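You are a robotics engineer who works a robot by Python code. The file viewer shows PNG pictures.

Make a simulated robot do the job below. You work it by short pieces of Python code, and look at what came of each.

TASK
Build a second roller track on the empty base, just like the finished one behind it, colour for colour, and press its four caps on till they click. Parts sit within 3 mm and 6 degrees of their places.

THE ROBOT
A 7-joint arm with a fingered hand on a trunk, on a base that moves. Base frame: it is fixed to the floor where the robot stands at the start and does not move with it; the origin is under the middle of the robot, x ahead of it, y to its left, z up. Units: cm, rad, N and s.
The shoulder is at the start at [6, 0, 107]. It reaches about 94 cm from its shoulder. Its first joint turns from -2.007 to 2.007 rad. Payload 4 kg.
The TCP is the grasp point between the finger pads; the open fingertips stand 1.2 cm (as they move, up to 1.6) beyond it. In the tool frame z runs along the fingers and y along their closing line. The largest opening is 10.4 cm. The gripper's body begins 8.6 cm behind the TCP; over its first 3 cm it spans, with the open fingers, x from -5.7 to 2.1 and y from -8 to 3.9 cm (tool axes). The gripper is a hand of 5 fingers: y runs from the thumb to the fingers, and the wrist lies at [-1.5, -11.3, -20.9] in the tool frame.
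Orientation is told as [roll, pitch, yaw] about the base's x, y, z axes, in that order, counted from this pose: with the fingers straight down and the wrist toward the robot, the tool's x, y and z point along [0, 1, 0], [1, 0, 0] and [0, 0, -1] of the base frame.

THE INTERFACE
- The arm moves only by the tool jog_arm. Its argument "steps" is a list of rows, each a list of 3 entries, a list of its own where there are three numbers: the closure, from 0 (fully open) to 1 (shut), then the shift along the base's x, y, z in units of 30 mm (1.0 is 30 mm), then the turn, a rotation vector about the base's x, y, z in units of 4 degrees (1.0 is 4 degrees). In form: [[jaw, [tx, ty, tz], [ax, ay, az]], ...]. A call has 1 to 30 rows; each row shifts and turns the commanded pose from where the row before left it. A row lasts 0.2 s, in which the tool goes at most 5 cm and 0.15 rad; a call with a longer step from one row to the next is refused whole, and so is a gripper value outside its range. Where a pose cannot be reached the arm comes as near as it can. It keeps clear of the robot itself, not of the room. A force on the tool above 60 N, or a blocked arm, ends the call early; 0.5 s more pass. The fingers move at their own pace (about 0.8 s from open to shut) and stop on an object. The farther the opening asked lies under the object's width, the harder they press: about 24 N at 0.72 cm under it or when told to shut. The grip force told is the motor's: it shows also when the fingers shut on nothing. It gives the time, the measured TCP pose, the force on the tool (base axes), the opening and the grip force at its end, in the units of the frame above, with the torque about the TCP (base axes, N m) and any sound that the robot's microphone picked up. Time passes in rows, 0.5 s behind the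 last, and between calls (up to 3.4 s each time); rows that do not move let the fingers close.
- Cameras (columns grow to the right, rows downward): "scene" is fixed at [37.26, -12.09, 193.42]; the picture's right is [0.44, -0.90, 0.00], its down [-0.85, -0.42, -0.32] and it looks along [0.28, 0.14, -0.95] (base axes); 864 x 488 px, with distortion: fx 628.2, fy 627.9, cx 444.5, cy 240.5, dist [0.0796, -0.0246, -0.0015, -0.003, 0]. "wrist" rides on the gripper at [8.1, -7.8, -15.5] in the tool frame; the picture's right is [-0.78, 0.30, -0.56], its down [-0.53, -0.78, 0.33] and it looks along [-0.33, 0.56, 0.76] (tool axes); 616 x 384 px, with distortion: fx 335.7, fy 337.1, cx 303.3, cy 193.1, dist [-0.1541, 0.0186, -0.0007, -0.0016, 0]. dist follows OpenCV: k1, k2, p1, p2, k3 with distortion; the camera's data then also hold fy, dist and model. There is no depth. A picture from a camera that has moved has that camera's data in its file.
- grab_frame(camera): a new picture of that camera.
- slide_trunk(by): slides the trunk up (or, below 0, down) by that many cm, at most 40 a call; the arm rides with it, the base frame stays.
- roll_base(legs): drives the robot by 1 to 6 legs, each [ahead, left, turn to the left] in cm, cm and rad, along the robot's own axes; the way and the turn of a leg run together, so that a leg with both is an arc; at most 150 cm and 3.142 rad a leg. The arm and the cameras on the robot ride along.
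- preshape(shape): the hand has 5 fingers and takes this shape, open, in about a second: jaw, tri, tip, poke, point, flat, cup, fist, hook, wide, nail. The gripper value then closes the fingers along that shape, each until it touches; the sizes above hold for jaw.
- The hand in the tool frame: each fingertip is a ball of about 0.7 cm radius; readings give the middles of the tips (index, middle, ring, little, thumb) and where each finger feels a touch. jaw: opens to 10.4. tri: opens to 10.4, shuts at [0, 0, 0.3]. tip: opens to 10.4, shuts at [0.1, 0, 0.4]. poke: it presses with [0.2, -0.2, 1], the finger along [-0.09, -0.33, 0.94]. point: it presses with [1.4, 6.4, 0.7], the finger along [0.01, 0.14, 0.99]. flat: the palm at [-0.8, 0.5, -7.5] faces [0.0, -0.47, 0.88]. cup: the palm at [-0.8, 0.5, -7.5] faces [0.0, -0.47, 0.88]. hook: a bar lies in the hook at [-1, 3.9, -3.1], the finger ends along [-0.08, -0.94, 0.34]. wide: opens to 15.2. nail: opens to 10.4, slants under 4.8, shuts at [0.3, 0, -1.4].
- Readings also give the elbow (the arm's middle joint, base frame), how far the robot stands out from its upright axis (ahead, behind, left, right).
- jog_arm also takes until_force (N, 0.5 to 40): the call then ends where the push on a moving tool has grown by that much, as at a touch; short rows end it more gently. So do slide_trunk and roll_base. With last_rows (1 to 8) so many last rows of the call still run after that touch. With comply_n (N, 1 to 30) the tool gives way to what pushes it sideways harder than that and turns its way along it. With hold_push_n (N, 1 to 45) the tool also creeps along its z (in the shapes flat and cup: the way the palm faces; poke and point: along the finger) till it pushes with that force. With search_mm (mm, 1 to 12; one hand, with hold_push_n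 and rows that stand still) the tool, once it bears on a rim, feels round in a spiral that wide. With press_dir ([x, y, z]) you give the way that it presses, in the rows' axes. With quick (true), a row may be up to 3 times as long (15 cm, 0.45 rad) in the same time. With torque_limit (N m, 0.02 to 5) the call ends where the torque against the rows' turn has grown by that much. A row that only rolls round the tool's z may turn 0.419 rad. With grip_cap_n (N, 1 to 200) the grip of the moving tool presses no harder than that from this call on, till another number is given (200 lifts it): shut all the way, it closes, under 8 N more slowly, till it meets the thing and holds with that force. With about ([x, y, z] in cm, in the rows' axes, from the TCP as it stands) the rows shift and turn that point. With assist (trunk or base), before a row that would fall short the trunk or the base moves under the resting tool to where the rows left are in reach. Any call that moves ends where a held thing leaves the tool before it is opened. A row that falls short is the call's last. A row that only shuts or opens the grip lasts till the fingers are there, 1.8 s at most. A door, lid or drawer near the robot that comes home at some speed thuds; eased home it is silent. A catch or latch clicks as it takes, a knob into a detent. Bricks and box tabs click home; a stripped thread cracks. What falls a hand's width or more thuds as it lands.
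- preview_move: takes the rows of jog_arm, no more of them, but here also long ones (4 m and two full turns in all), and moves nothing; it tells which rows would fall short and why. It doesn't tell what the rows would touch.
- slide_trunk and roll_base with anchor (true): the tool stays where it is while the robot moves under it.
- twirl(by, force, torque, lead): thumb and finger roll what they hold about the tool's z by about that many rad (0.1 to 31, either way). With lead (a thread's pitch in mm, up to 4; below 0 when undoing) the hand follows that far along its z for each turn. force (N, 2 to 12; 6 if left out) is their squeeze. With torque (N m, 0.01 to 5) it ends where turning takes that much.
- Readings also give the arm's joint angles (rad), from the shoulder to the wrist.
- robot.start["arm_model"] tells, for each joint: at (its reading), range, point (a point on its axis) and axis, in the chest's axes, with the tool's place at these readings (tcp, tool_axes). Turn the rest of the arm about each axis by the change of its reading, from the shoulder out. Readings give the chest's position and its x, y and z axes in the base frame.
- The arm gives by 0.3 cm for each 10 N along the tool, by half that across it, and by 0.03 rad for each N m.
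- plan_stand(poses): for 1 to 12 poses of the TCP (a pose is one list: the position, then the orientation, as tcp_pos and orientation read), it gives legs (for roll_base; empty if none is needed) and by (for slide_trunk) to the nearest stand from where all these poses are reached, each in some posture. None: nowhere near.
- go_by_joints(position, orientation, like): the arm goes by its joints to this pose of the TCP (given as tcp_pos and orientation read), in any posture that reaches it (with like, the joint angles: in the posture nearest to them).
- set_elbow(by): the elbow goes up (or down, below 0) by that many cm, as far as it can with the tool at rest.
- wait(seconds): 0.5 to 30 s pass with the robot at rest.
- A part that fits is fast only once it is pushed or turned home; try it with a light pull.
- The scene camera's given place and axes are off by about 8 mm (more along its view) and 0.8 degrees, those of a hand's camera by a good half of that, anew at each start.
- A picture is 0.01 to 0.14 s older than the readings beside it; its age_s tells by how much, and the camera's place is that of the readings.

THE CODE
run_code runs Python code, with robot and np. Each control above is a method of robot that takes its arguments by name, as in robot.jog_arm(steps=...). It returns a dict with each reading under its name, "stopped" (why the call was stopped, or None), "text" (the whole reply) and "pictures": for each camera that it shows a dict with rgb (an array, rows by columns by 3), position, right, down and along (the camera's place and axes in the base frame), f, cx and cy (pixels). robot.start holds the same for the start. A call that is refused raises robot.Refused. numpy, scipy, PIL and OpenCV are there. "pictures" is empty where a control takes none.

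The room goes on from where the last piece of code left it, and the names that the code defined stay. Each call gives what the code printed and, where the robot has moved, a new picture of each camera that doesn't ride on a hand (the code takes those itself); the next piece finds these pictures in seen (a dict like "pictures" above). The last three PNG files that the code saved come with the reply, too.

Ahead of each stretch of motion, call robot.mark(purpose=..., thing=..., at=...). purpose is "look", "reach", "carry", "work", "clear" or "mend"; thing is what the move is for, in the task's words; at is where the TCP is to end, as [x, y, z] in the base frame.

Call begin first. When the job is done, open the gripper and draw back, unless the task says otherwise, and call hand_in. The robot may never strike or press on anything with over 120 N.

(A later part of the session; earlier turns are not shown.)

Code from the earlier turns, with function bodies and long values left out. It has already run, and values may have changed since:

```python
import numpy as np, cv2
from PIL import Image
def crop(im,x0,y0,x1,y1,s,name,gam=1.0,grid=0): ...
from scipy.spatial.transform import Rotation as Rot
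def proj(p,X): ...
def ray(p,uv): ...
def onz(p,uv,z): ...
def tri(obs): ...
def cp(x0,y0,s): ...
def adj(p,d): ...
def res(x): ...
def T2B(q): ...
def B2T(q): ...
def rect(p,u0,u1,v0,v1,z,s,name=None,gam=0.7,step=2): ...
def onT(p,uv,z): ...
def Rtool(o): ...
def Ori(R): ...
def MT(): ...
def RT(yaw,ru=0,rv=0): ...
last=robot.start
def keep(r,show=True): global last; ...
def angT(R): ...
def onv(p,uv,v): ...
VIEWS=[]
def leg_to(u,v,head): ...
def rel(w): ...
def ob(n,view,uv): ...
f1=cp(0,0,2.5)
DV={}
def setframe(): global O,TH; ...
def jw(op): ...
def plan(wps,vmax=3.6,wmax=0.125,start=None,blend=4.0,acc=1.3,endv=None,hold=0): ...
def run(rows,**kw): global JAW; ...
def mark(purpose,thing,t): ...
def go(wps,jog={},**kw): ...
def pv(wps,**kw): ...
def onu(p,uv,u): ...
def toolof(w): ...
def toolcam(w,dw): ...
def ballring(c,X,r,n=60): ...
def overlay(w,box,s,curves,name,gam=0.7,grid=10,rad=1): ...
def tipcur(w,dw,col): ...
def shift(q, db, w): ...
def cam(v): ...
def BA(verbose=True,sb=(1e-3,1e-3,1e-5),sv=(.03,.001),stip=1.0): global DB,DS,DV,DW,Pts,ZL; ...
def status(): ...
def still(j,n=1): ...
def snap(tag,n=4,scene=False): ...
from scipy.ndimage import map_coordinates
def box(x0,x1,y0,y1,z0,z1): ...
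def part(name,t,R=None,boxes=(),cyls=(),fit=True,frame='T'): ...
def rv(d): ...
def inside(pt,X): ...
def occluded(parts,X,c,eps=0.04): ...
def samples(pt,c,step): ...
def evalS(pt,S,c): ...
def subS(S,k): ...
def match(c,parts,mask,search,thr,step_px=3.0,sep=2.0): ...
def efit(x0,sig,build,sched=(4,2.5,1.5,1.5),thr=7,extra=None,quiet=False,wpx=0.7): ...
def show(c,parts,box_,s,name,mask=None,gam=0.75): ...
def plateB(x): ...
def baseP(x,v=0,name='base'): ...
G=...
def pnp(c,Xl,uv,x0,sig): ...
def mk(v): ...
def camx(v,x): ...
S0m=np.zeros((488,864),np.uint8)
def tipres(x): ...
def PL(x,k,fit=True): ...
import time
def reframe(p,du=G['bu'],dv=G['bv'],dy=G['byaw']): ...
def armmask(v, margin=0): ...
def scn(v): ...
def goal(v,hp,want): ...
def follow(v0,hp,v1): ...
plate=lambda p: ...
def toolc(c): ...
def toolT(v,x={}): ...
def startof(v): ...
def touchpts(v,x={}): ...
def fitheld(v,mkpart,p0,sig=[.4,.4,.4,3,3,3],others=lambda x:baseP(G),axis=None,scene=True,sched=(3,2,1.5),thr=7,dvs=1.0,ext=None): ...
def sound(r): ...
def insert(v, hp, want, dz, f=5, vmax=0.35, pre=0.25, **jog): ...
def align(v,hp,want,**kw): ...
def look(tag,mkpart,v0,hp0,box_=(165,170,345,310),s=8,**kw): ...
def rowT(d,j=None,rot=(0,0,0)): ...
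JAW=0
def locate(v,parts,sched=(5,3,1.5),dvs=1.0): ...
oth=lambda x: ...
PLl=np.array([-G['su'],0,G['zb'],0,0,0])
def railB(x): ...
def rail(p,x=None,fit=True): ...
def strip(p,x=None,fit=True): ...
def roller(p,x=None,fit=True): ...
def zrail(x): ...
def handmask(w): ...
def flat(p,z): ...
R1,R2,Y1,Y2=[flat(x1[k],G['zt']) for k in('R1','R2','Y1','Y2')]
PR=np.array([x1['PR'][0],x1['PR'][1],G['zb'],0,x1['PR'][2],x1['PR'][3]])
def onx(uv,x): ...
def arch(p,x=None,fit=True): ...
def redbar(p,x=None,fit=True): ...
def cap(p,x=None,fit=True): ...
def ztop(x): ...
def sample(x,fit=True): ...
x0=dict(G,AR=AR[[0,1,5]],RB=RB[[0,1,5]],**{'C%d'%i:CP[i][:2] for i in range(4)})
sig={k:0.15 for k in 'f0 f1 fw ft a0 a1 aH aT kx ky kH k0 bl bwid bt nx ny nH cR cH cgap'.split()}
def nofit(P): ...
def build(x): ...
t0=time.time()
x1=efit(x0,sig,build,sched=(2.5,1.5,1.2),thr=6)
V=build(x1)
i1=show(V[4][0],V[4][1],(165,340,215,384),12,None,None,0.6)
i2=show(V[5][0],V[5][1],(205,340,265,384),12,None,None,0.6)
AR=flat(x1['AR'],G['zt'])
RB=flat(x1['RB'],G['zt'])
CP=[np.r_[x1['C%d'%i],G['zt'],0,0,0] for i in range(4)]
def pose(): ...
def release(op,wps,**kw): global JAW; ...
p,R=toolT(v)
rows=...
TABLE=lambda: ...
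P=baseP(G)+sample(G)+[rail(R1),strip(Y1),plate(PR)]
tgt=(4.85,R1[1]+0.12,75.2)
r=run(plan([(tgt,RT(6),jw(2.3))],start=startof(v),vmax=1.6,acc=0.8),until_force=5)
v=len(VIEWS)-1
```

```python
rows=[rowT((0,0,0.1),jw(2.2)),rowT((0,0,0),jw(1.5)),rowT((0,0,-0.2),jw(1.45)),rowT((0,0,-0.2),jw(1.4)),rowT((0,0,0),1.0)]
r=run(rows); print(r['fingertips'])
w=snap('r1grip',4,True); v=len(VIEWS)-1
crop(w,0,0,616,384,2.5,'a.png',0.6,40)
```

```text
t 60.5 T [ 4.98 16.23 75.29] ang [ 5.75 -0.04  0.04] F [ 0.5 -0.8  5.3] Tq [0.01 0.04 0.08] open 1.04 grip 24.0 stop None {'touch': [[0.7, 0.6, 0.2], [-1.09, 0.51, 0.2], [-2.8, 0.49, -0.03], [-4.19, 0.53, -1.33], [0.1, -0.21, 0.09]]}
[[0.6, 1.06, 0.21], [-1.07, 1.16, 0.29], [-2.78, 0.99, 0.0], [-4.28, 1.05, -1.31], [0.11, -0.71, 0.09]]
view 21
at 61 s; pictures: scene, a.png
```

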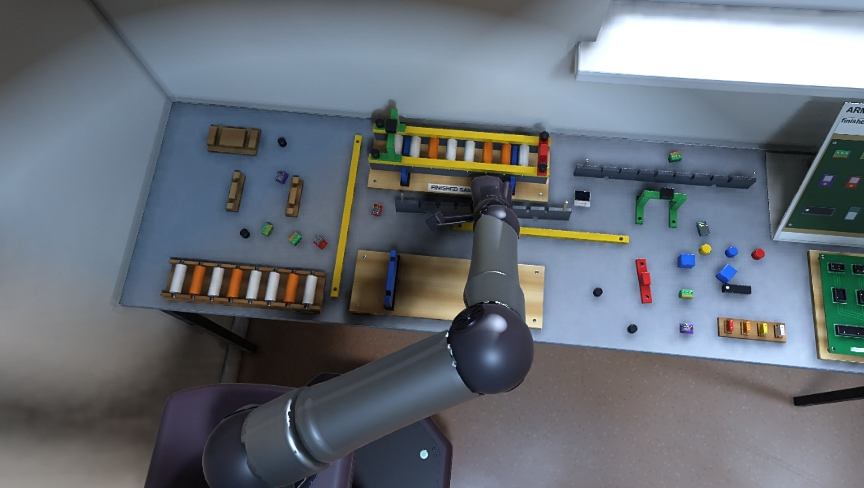

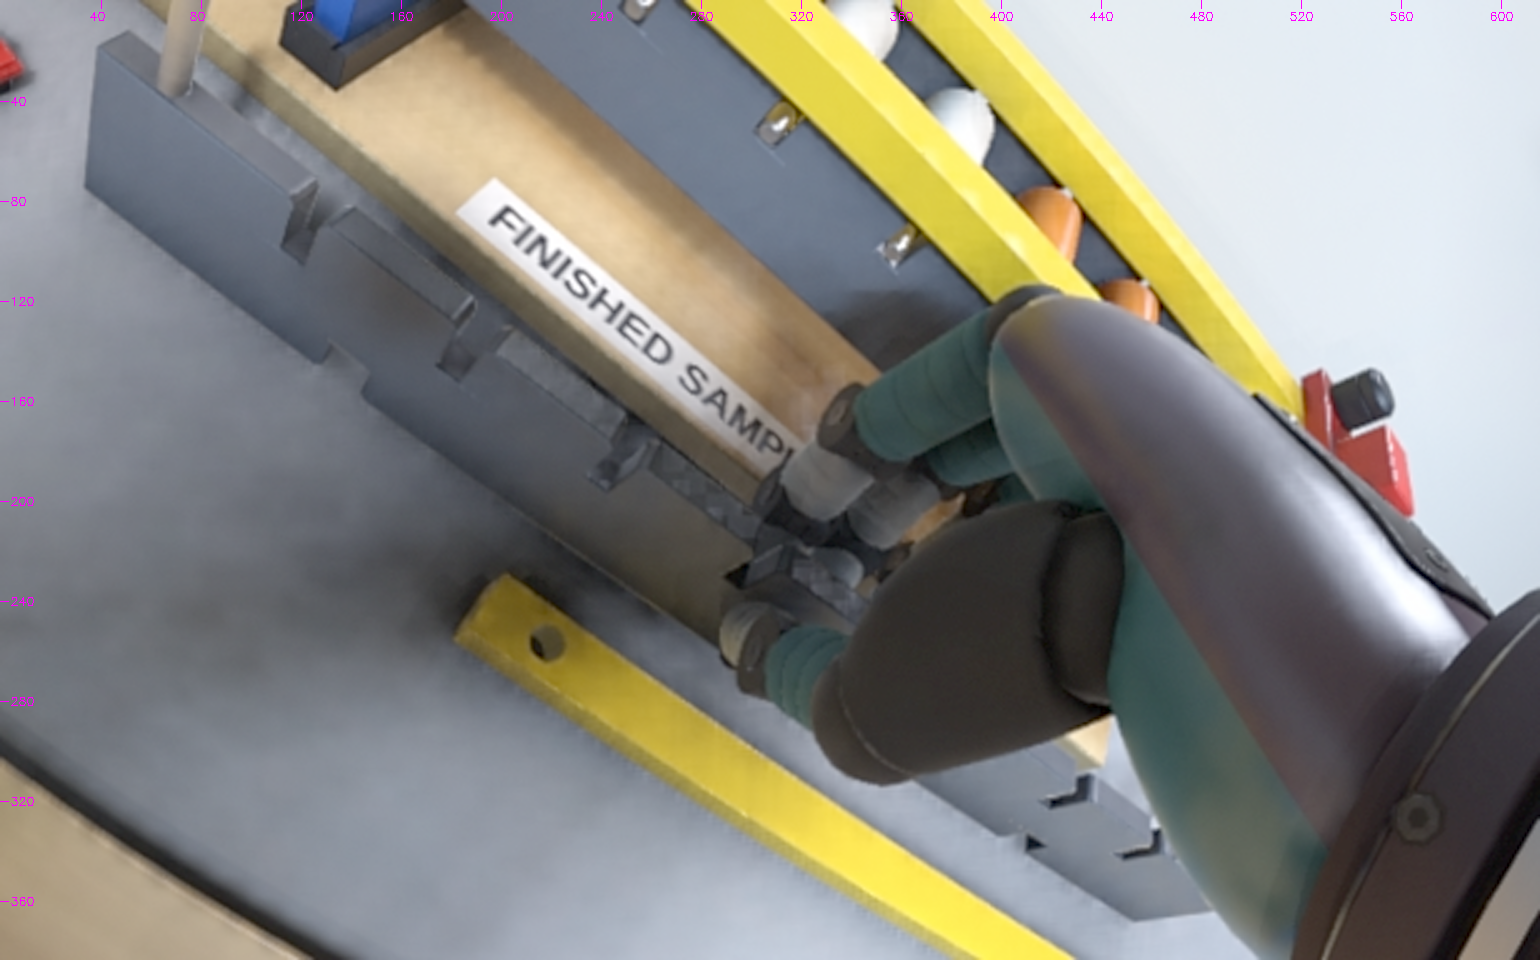

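```python
mark('carry','grey rail',(-0.6,3.4,79.6))
wps=[((4.85,16.0,81.5),RT(5.7),None,3),((0,5.5,84.2),RT(4),None,4),((-0.6,3.35,83.2),RT(3.5),None)]
pv(wps); r=go(wps,vmax=3); print(r['fingertips'],r['joint angles'])
w=snap('r1over',5,True); v=len(VIEWS)-1
crop(w,0,0,616,384,2.5,'a.png',0.6,40)
```

```text
9 every row is in reach
t 63.0 T [-0.63  3.32 83.04] ang [ 3.67  0.44 -0.28] F [ 0.3  0.1 -2.1] Tq [-0.02 -0.02  0.  ] open 1.01 grip 23.5 stop None {'touch': [[0.54, 0.68, 0.16], [-1.0, 0.54, 0.19], [-2.7, 0.33, 0.01], None, [-0.06, -0.13, 0.11]]}
[[0.37, 1.19, 0.24], [-1.16, 0.98, 0.34], [-2.82, 0.93, 0.01], [-4.19, 0.91, -1.19], [0.01, -0.58, 0.03]] [1.44, 0.785, 0.796, 2.131, -0.223, -0.002, -0.768]
view 22
at 63 s; pictures: scene, a.png
```

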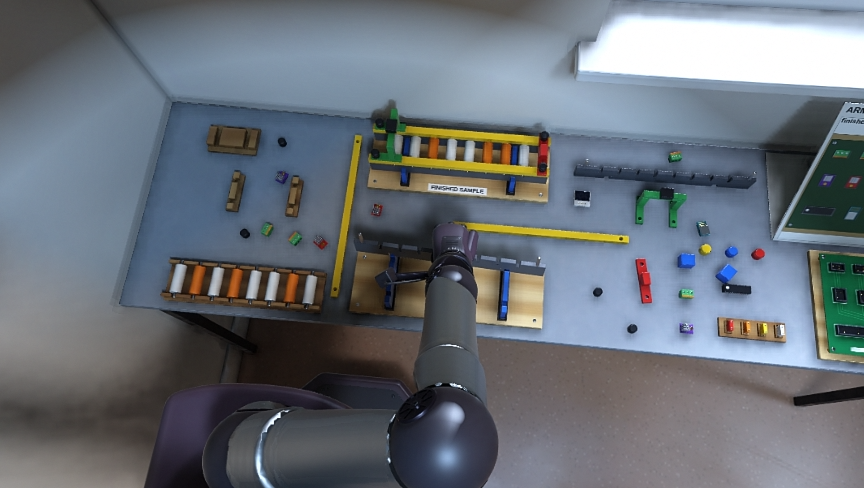

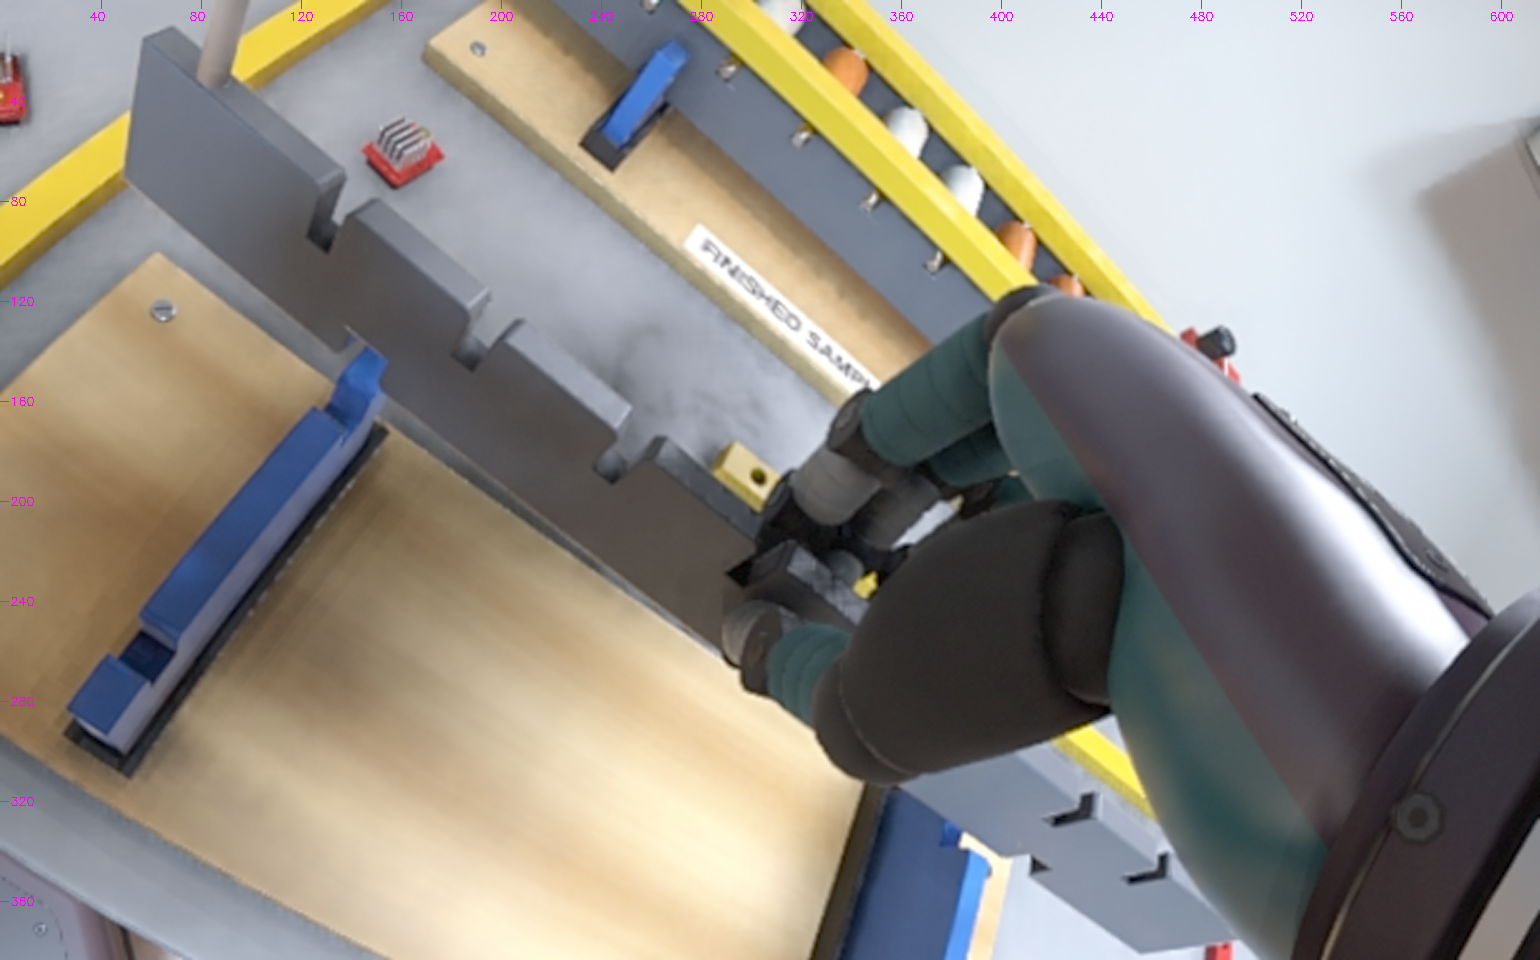

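```python
hp=pnp(cam(v),[(-17.48,-.39,0),(-17.48,-.39,3.78),(-17.48,.39,3.78),(17.48,-.39,0),(11.33,-.39,0),(-11.33,-.39,0)],[f1(123,175),f1(142,39),f1(173,27),f1(1140,952),f1(1033,876),f1(341,351)],np.array([0,3.5,80.8,0,0,-2]),np.array([1,.5,.5,5,3,5]))
def P4(p): return np.array([p[0],p[1],G['zb'],0,p[2],p[3]])
def fitrail(v,hp,pl,pr,extraP=[],sched=(4,2.5,1.5,1.2),fitplates=True,mkpart=rail,sig=[.3,.3,.3,2,2,2],axis=1):
    k='_dv%d'%v; x0={'hp':np.array(hp,float),k:np.zeros(6),'pl':pl[[0,1,4,5]],'pr':pr[[0,1,4,5]]}
    sg={'hp':sig,k:[.08,.08,.08,.002,.002,.002]}
    if fitplates: sg.update(pl=[.04,.06,1.5,.5],pr=[.04,.06,1.5,.5])
    am=armmask(v); stat=baseP(G)+sample(G)+extraP
    def build(x):
        P=stat+[plate(P4(x['pl'])),plate(P4(x['pr'])),mkpart(x['hp'])]; return [(camx(v,x),P,mk(v)),(scn(v),P,am,0.7)]
    x=efit(x0,sg,build,sched=sched,thr=6); DV[v]=x[k]; print('  dv',DV[v]*[1,1,1,1000,1000,1000],'tool',toolT(v)[0])
    globals()['VV']=build(x); return x['hp'],P4(x['pl']),P4(x['pr'])
hp,PLl,PR=fitrail(v,hp,PLl,PR)
def notch(p,s): return p[:3]+rv(p[3:])@[0,s*G['nv'],G['pH']]
def rnotch(p,s): return p[:3]+rv(p[3:])@[s*G['su'],0,0]
print('plate notches',notch(PLl,1),notch(PR,1),'rail notches',rnotch(hp,-1),rnotch(hp,1))
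show(VV[0][0],VV[0][1],(0,0,520,384),3,'a.png',mk(v),0.6); show(VV[1][0],VV[1][1],(340,210,570,335),6,'b.png',VV[1][2])
```

```text
pnp [ 0.084  3.298 80.912 -6.524 -1.673 -3.536] 0.926511210527614
edges [(1695, 0.31), (1208, 0.29)]
   hp [-0.091  3.368 80.886 -7.532 -1.474 -3.482] +- [0.008 0.009 0.013 0.111 0.053 0.035]
   pl [-10.819  -0.034  -0.166   0.017] +- [0.019 0.009 0.217 0.077]
   pr [10.78   0.013  1.132 -0.519] +- [0.037 0.027 0.439 0.391]
  dv [-0.049 -0.139 -0.025 -2.093  0.742 -0.211] tool [-0.834  3.396 83.134]
plate notches [-10.836   3.265  79.617] [10.918  3.311 79.616] rail notches [-10.871   4.004  80.566] [10.689  2.732 81.206]
at 63 s; pictures: a.png, b.png
```

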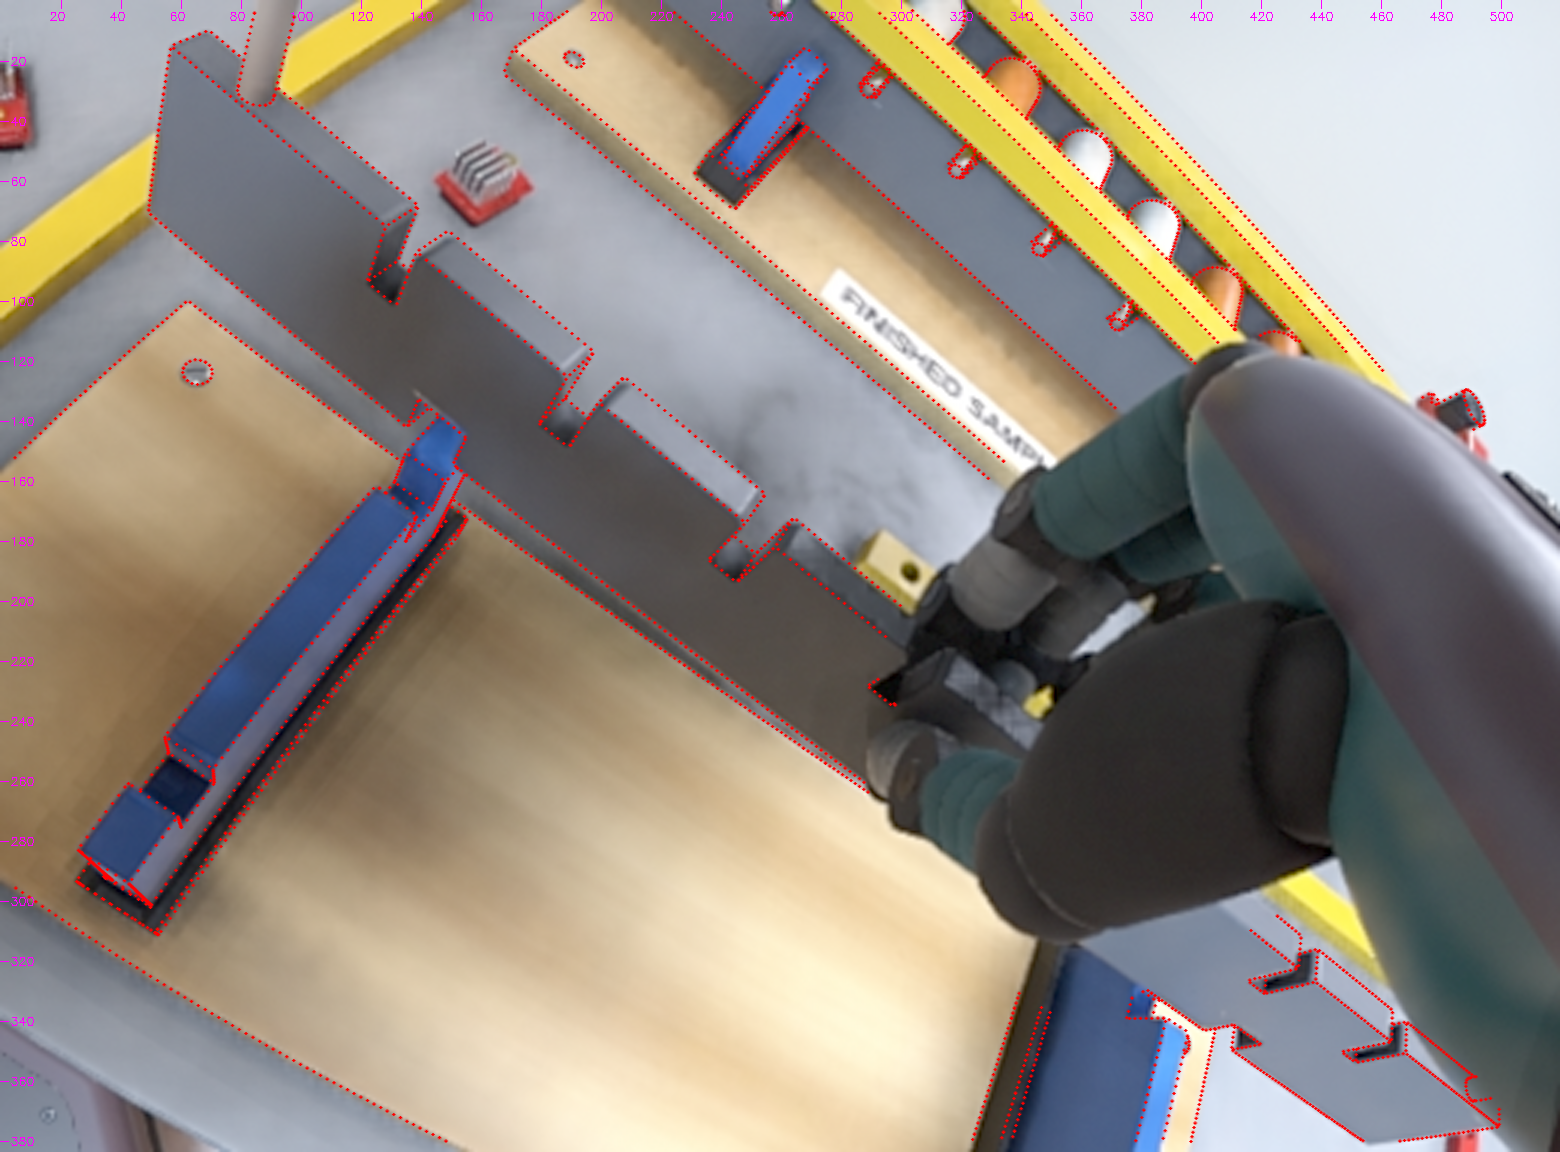

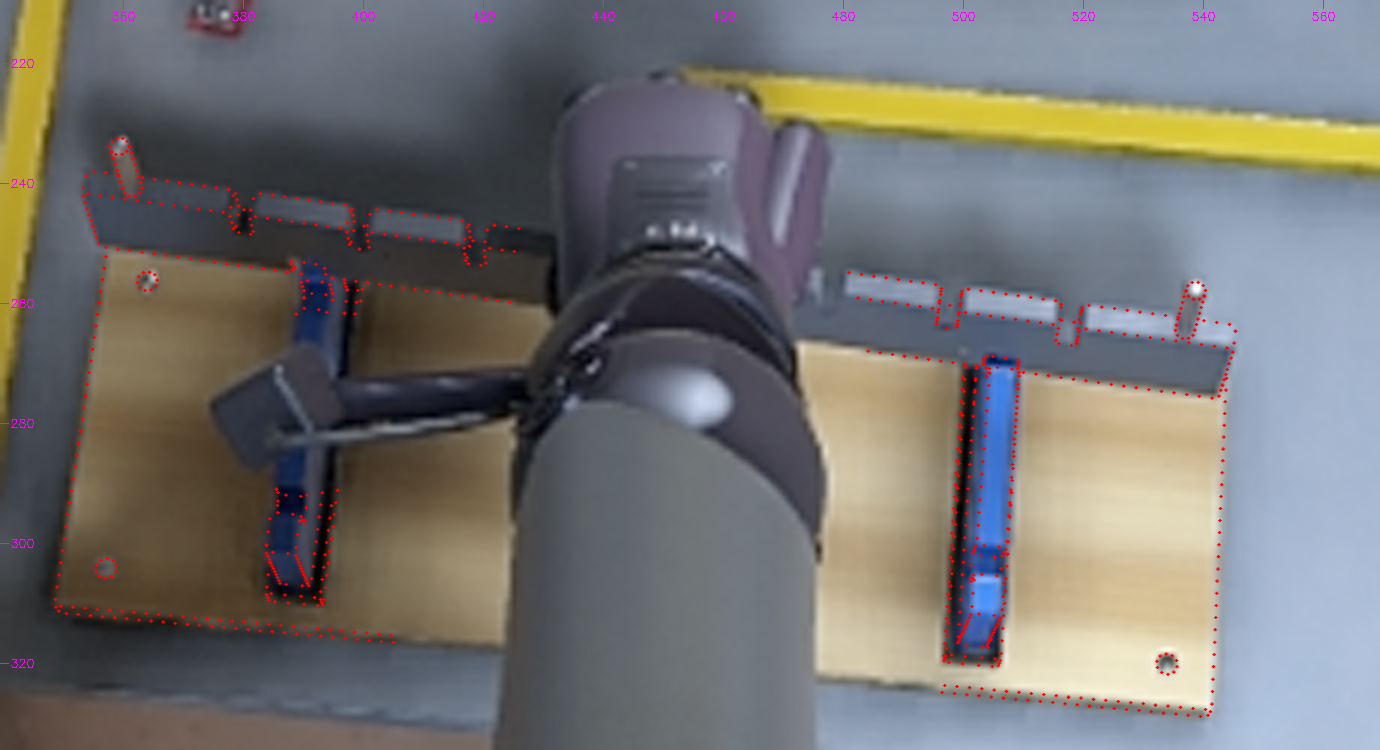

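```python
r=align(v,hp,[0.02,3.29,79.85,0,0,0.1]); print(r['fingertips'])
snap('r1rim',5,True); v0=v; v=len(VIEWS)-1
hp,PLl,PR=fitrail(v,follow(v0,hp,v),PLl,PR)
print('plate notches',notch(PLl,1),notch(PR,1),'rail notches',rnotch(hp,-1),rnotch(hp,1))
i1=show(VV[0][0],VV[0][1],(90,100,190,200),8,None,mk(v),0.6); i2=show(VV[0][0],VV[0][1],(360,284,460,384),8,None,mk(v),0.6); Image.fromarray(np.hstack([i1,i2])).save('a.png')
```

```text
t 64.5 T [-0.47  2.93 82.08] ang [6.77 7.76 1.71] F [-0.7  1.3 -2.1] Tq [-0.03  0.01 -0.02] open 0.82 grip 23.6 stop None {'touch': [[0.54, 0.72, 0.3], [-0.99, 0.5, 0.15], [-2.66, 0.3, -0.08], [-4.01, 0.33, -1.23], [-0.03, -0.15, 0.13]]}
[[0.46, 1.1, 0.35], [-1.06, 1.01, 0.33], [-2.82, 0.93, 0.01], [-4.19, 0.91, -1.19], [0.11, -0.56, 0.08]]
view 23
edges [(1735, 0.33), (1173, 0.3)]
   hp [ 0.032  3.155 79.808 -0.716 -0.365 -0.349] +- [0.007 0.01  0.013 0.117 0.051 0.035]
   pl [-10.822  -0.028  -0.248  -0.023] +- [0.018 0.01  0.201 0.082]
   pr [10.771  0.034  1.282 -0.398] +- [0.036 0.026 0.446 0.384]
  dv [-0.018  0.    -0.091  0.864  1.859  0.931] tool [-0.633  2.892 82.088]
plate notches [-10.844   3.271  79.617] [10.916  3.333 79.616] rail notches [-10.771   3.221  79.739] [10.835  3.09  79.878]
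at 64 s; pictures: scene, a.png
```

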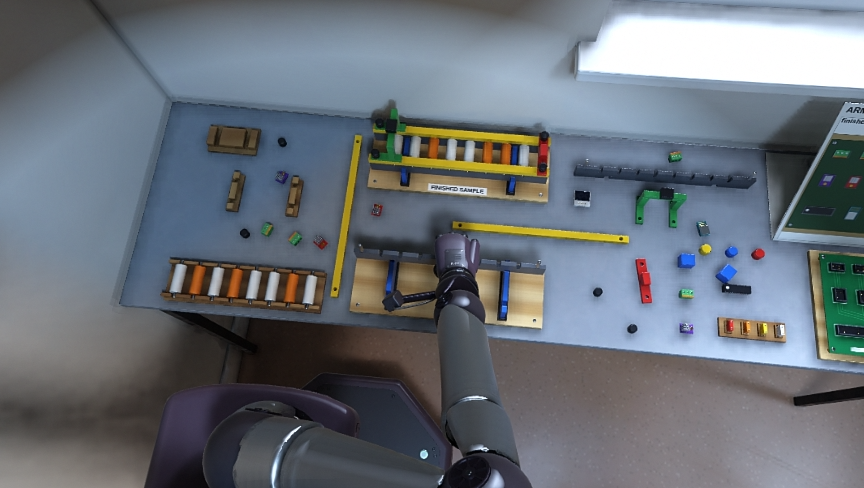

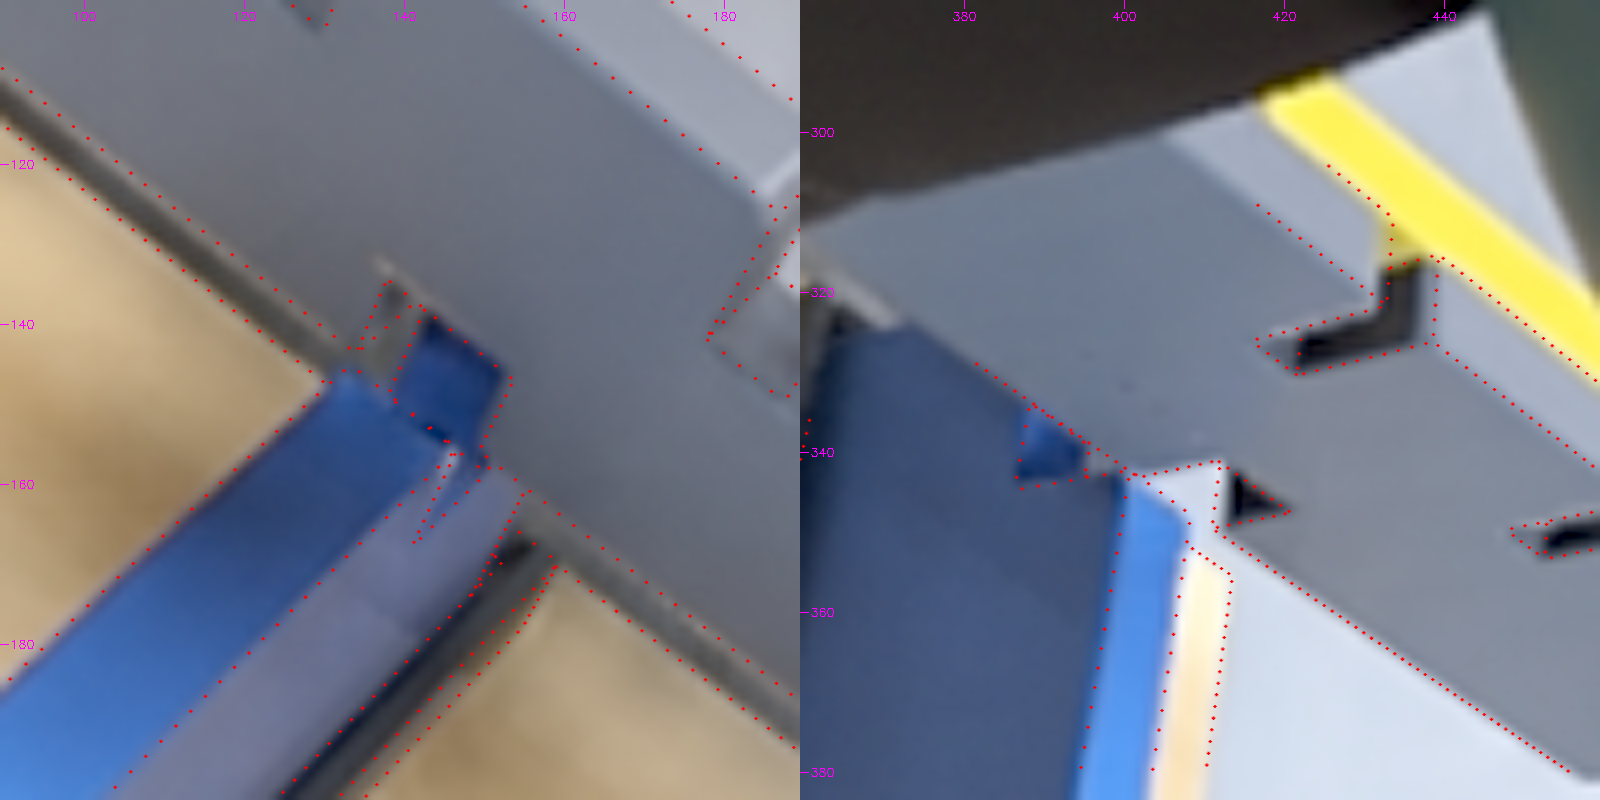

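```python
def railstep(want,mkpart=rail,**kw):
    global v,hp,PLl,PR
    r=align(v,hp,want,**kw); return railsee(mkpart=mkpart)
def railsee(extraP=None,mkpart=rail,s=None,**kw):
    global v,hp,PLl,PR
    snap('rail',5,True); v0=v; v=len(VIEWS)-1
    hp,PLl,PR=fitrail(v,follow(v0,hp,v),PLl,PR,PLACED if extraP is None else extraP,mkpart=mkpart,**kw); s=np.sign(hp[1])
    print('plate notches',notch(PLl,s),notch(PR,s),'rail notches',rnotch(hp,-1),rnotch(hp,1))
    i1=show(VV[0][0],VV[0][1],(90,100,190,200),7,None,mk(v),0.6); i2=show(VV[0][0],VV[0][1],(360,284,460,384),7,None,mk(v),0.6); Image.fromarray(np.hstack([i1,i2])).save('a.png')
PLACED=[]
railstep([0.02,3.30,78.95,0,0,0.12])
```

```text
t 65.7 T [-0.4   3.03 81.14] ang [7.25 8.19 1.9 ] F [ 0.5 -0.7 -0.8] Tq [ 0.    0.   -0.01] open 0.71 grip 24.0 stop None {'touch': [[0.96, 0.63, 0.32], [-0.97, 0.36, 0.28], [-2.76, 0.44, -0.01], [-4.27, 0.45, -1.28], [0.09, -0.28, 0.27]]}
view 24
edges [(1250, 0.34), (1075, 0.31)]
   hp [ 0.046  3.533 78.97   2.987 -0.629  0.272] +- [0.01  0.029 0.022 0.452 0.113 0.087]
   pl [-10.831  -0.002  -0.195  -0.019] +- [0.022 0.01  0.228 0.106]
   pr [10.754  0.044  0.21  -0.314] +- [0.037 0.03  0.449 0.404]
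  dv [-0.14  -0.051 -0.107 -0.545  0.241  1.86 ] tool [-0.615  3.036 81.184]
plate notches [-10.849   3.297  79.617] [10.792  3.343 79.617] rail notches [-10.757   3.485  78.85 ] [10.849  3.581 79.09 ]
at 66 s; pictures: scene, a.png
```

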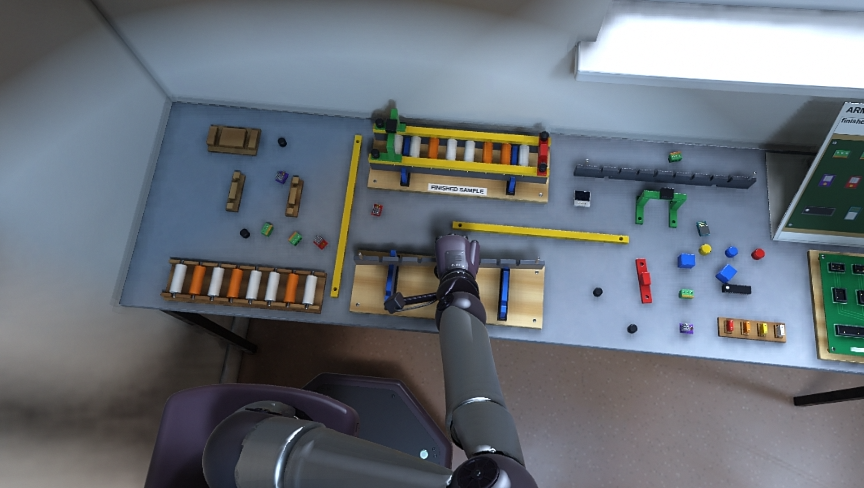

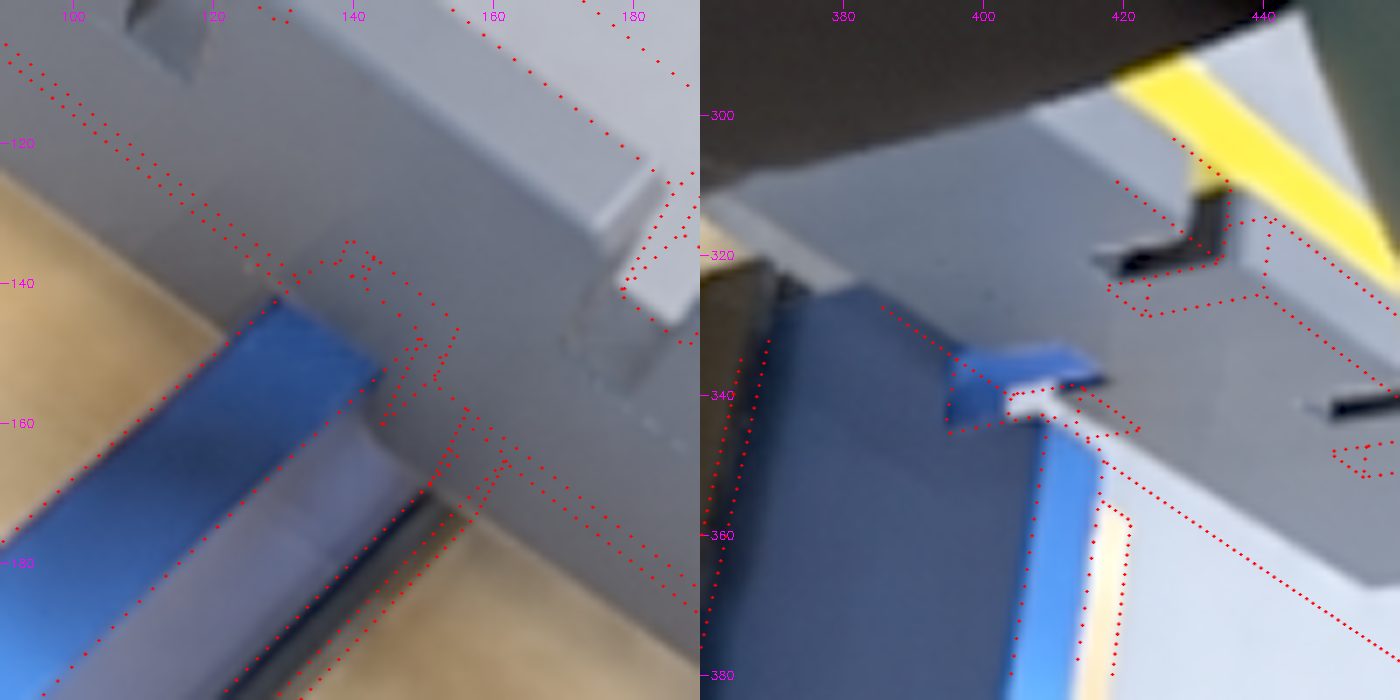

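```python
print(last['fingertips'])
crop(VIEWS[v],0,0,520,384,3,'a.png',0.6,40); crop(VIEWS[v]['scene'],340,220,570,335,6,'b.png',0.7,20)
```

```text
[[0.91, 0.96, 0.24], [-1.06, 1.01, 0.33], [-2.82, 0.93, 0.01], [-4.19, 0.91, -1.19], [0.15, -0.75, 0.11]]
at 66 s; pictures: a.png, b.png
```

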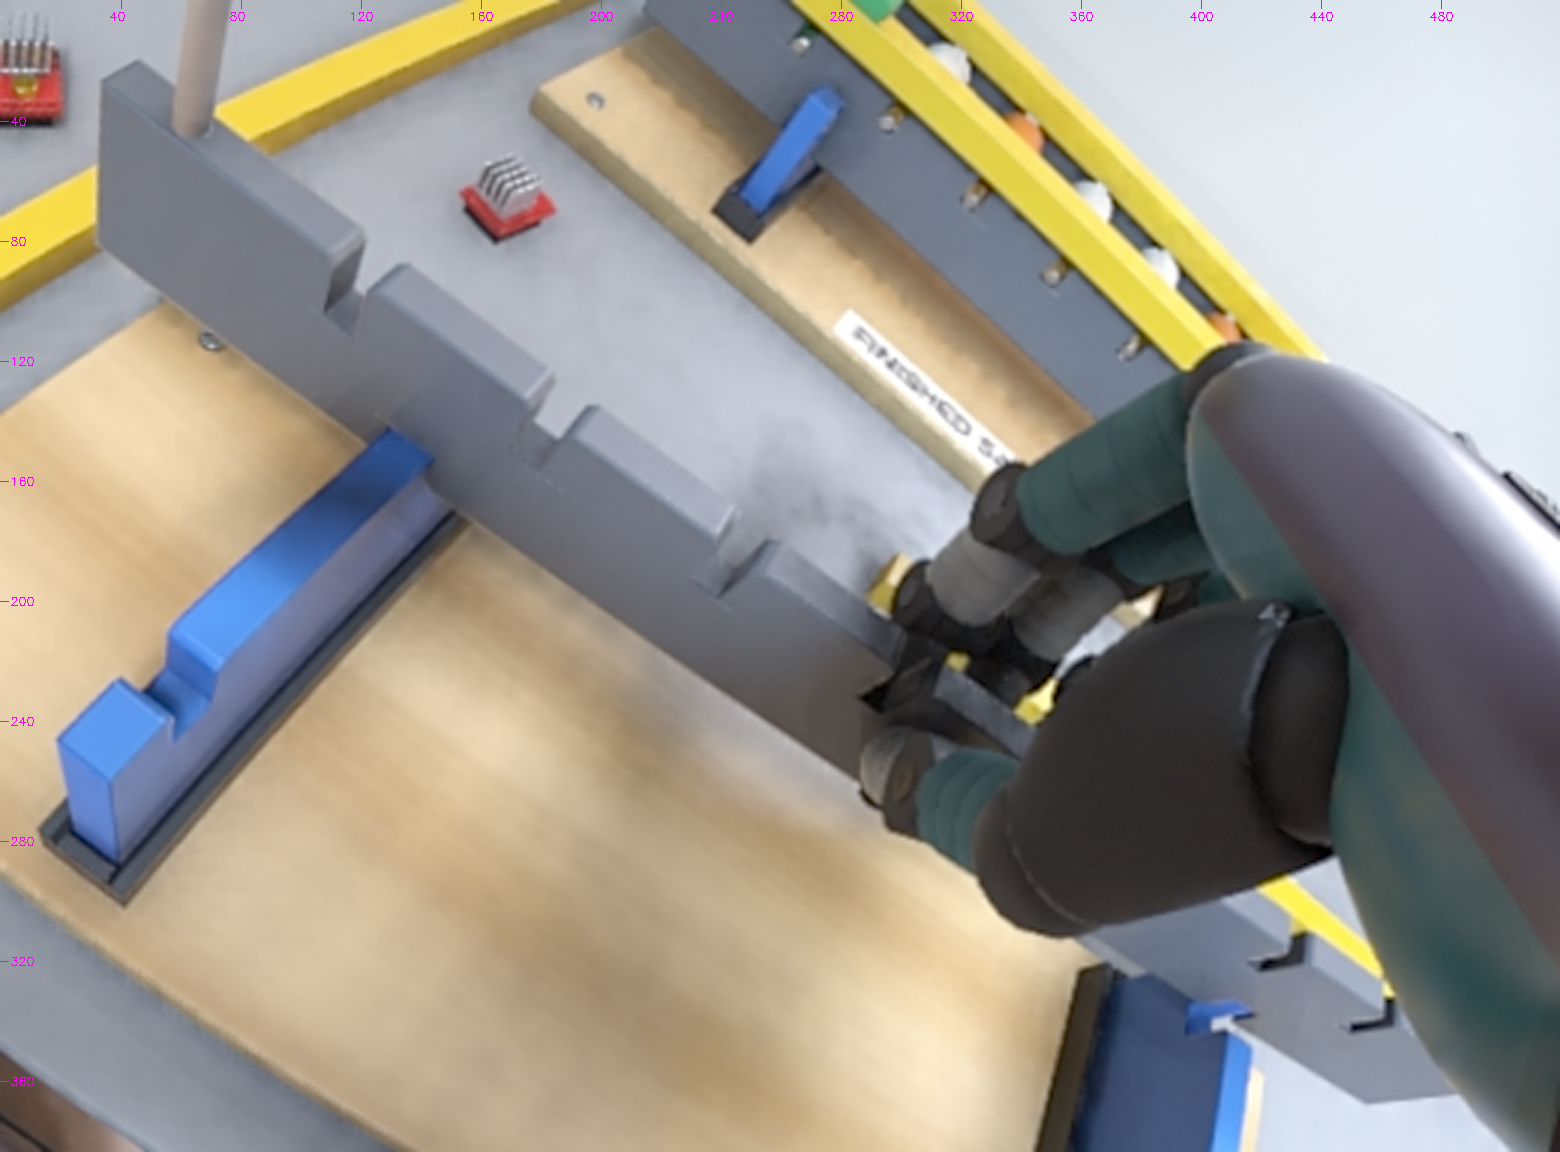

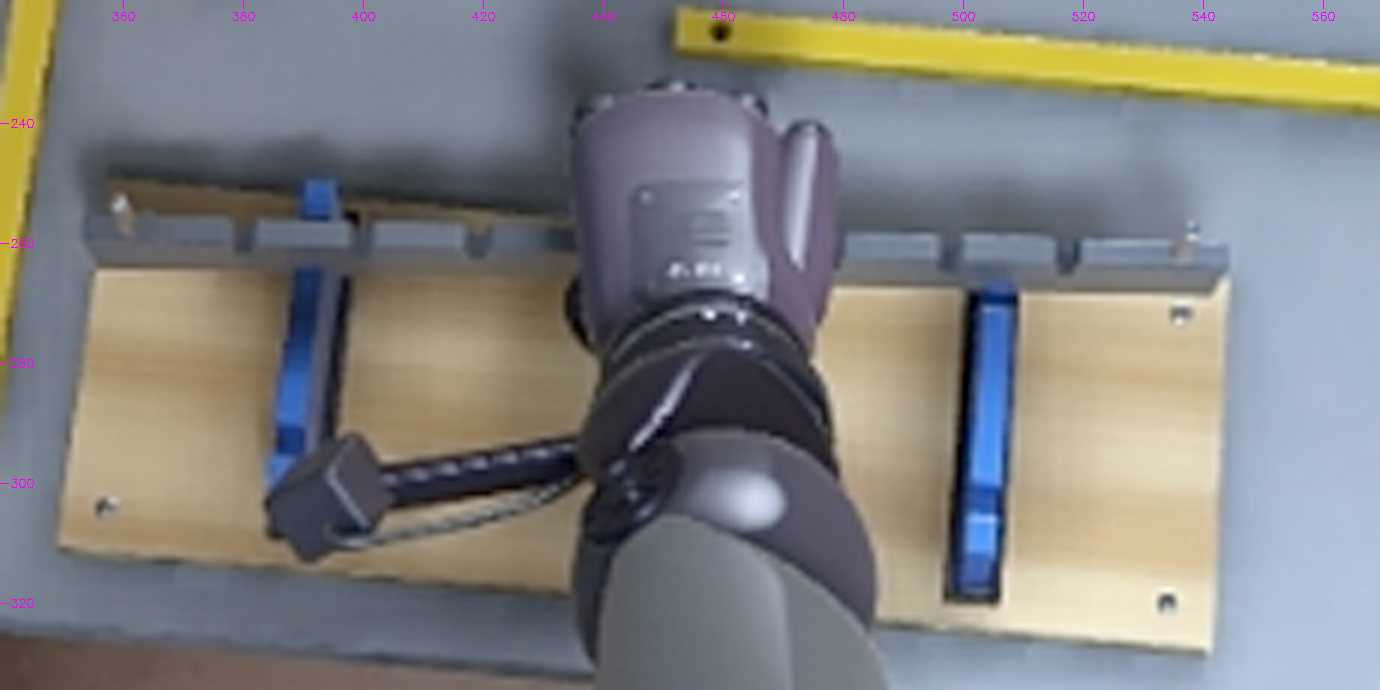

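```python
from scipy.optimize import differential_evolution
from scipy.ndimage import gaussian_filter
def gsearch(views,mkpart,p0,rng,pivot=None,others=[],sgm=1.0,seed=0,sat=6.0,it=60):
    p0=np.array(p0,float); rng=np.array(rng,float); pt=mkpart(p0); D=[]
    piv=p0[:3] if pivot is None else np.array(pivot,float); pivB=T2B(piv); M=MT()
    for c,mask,wt in views:
        img=gaussian_filter(c['rgb'].astype(np.float32),(sgm,sgm,0)); gy,gx=np.gradient(img,axis=(0,1)); J=np.stack([(gx*gx).sum(2),(gx*gy).sum(2),(gy*gy).sum(2)],-1)
        S=samples(pt,c['position'],max(0.12,3.5*np.linalg.norm(pt['t']-c['position'])/c['f'])); X,Dd=evalS(pt,S,c['position']); uv=proj(c,X); H,W=img.shape[:2]
        k=(uv[:,0]>3)&(uv[:,0]<W-4)&(uv[:,1]>3)&(uv[:,1]<H-4)&~occluded([pt]+others,X,c['position'])
        k&=mask[uv[:,1].clip(0,H-1).astype(int),uv[:,0].clip(0,W-1).astype(int)]==0
        if k.sum()<3: continue
        tg=proj(c,X[k]+0.02*Dd[k])-uv[k]; tg/=np.linalg.norm(tg,axis=1)[:,None]; D.append((c,X[k]-pivB,np.c_[tg[:,1]**2,-2*tg[:,0]*tg[:,1],tg[:,0]**2],J,wt))
    def f(Z):
        Z=Z.T; Rr=Rot.from_rotvec(np.radians(Z[:,3:])@M).as_matrix(); s=0; n=0
        for c,X,N,J,wt in D:
            Y=np.einsum('kij,nj->kni',Rr,X)+(pivB+Z[:,:3]@M)[:,None]; uv=proj(c,Y.reshape(-1,3))
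            j=np.stack([map_coordinates(J[...,i],[uv[:,1],uv[:,0]],order=1,mode='nearest') for i in range(3)],-1).reshape(len(Z),-1,3)
            g=np.sqrt(np.maximum((j*N).sum(2),0)); s=s+wt*(g/(g+sat)).sum(1); n+=wt*len(X)
        return -s/n+0.004*((Z/rng)**2).sum(1)
    o=differential_evolution(f,list(zip(-rng,rng)),vectorized=True,updating='deferred',popsize=25,maxiter=it,seed=seed,polish=False,tol=1e-4,x0=np.zeros(6))
    z=o.x; p=np.r_[piv+z[:3]+rv(z[3:])@(p0[:3]-piv),np.degrees(Rot.from_matrix(rv(z[3:])@rv(p0[3:])).as_rotvec())]
    print('search',round(o.fun,3),'from',round(f(np.zeros((6,1)))[0],3),z.round(2)); return p
def both(v): return [(cam(v),mk(v),1),(scn(v),armmask(v),1)]
t0=time.time(); h0=gsearch(both(v),rail,[0.02,3.3,78.95,0,0,2],[.4,.4,.4,7,2.5,6],pivot=toolT(v)[0]-[0,0,0.2]); print(h0,time.time()-t0)
hp,PLl,PR=fitrail(v,h0,PLl,PR,sched=(2.5,1.5,1.2))
print('plate notches',notch(PLl,1),notch(PR,1),'rail notches',rnotch(hp,-1),rnotch(hp,1))
show(VV[0][0],VV[0][1],(0,0,520,384),3,'a.png',mk(v),0.6)
```

```text
search -0.702 from -0.46 [-0.06 -0.08 -0.11  3.04  0.57  1.79]
[-0.075  3.345 78.851  3.05   0.516  3.787] 3.1372084617614746
edges [(1392, 0.43), (1186, 0.29)]
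   hp [-0.081  3.374 78.792  3.304  0.208  3.85 ] +- [0.01  0.011 0.019 0.116 0.082 0.055]
   pl [-10.841  -0.053  -0.065  -0.31 ] +- [0.035 0.013 0.466 0.322]
   pr [10.747  0.069  0.612 -0.331] +- [0.036 0.025 0.456 0.389]
  dv [-0.025  0.178  0.002 -6.94   2.253  3.729] tool [-0.455  3.078 81.097]
plate notches [-10.829   3.246  79.617] [10.825  3.367 79.617] rail notches [-10.861   2.648  78.81 ] [10.698  4.1   78.773]
at 66 s; pictures: a.png
```

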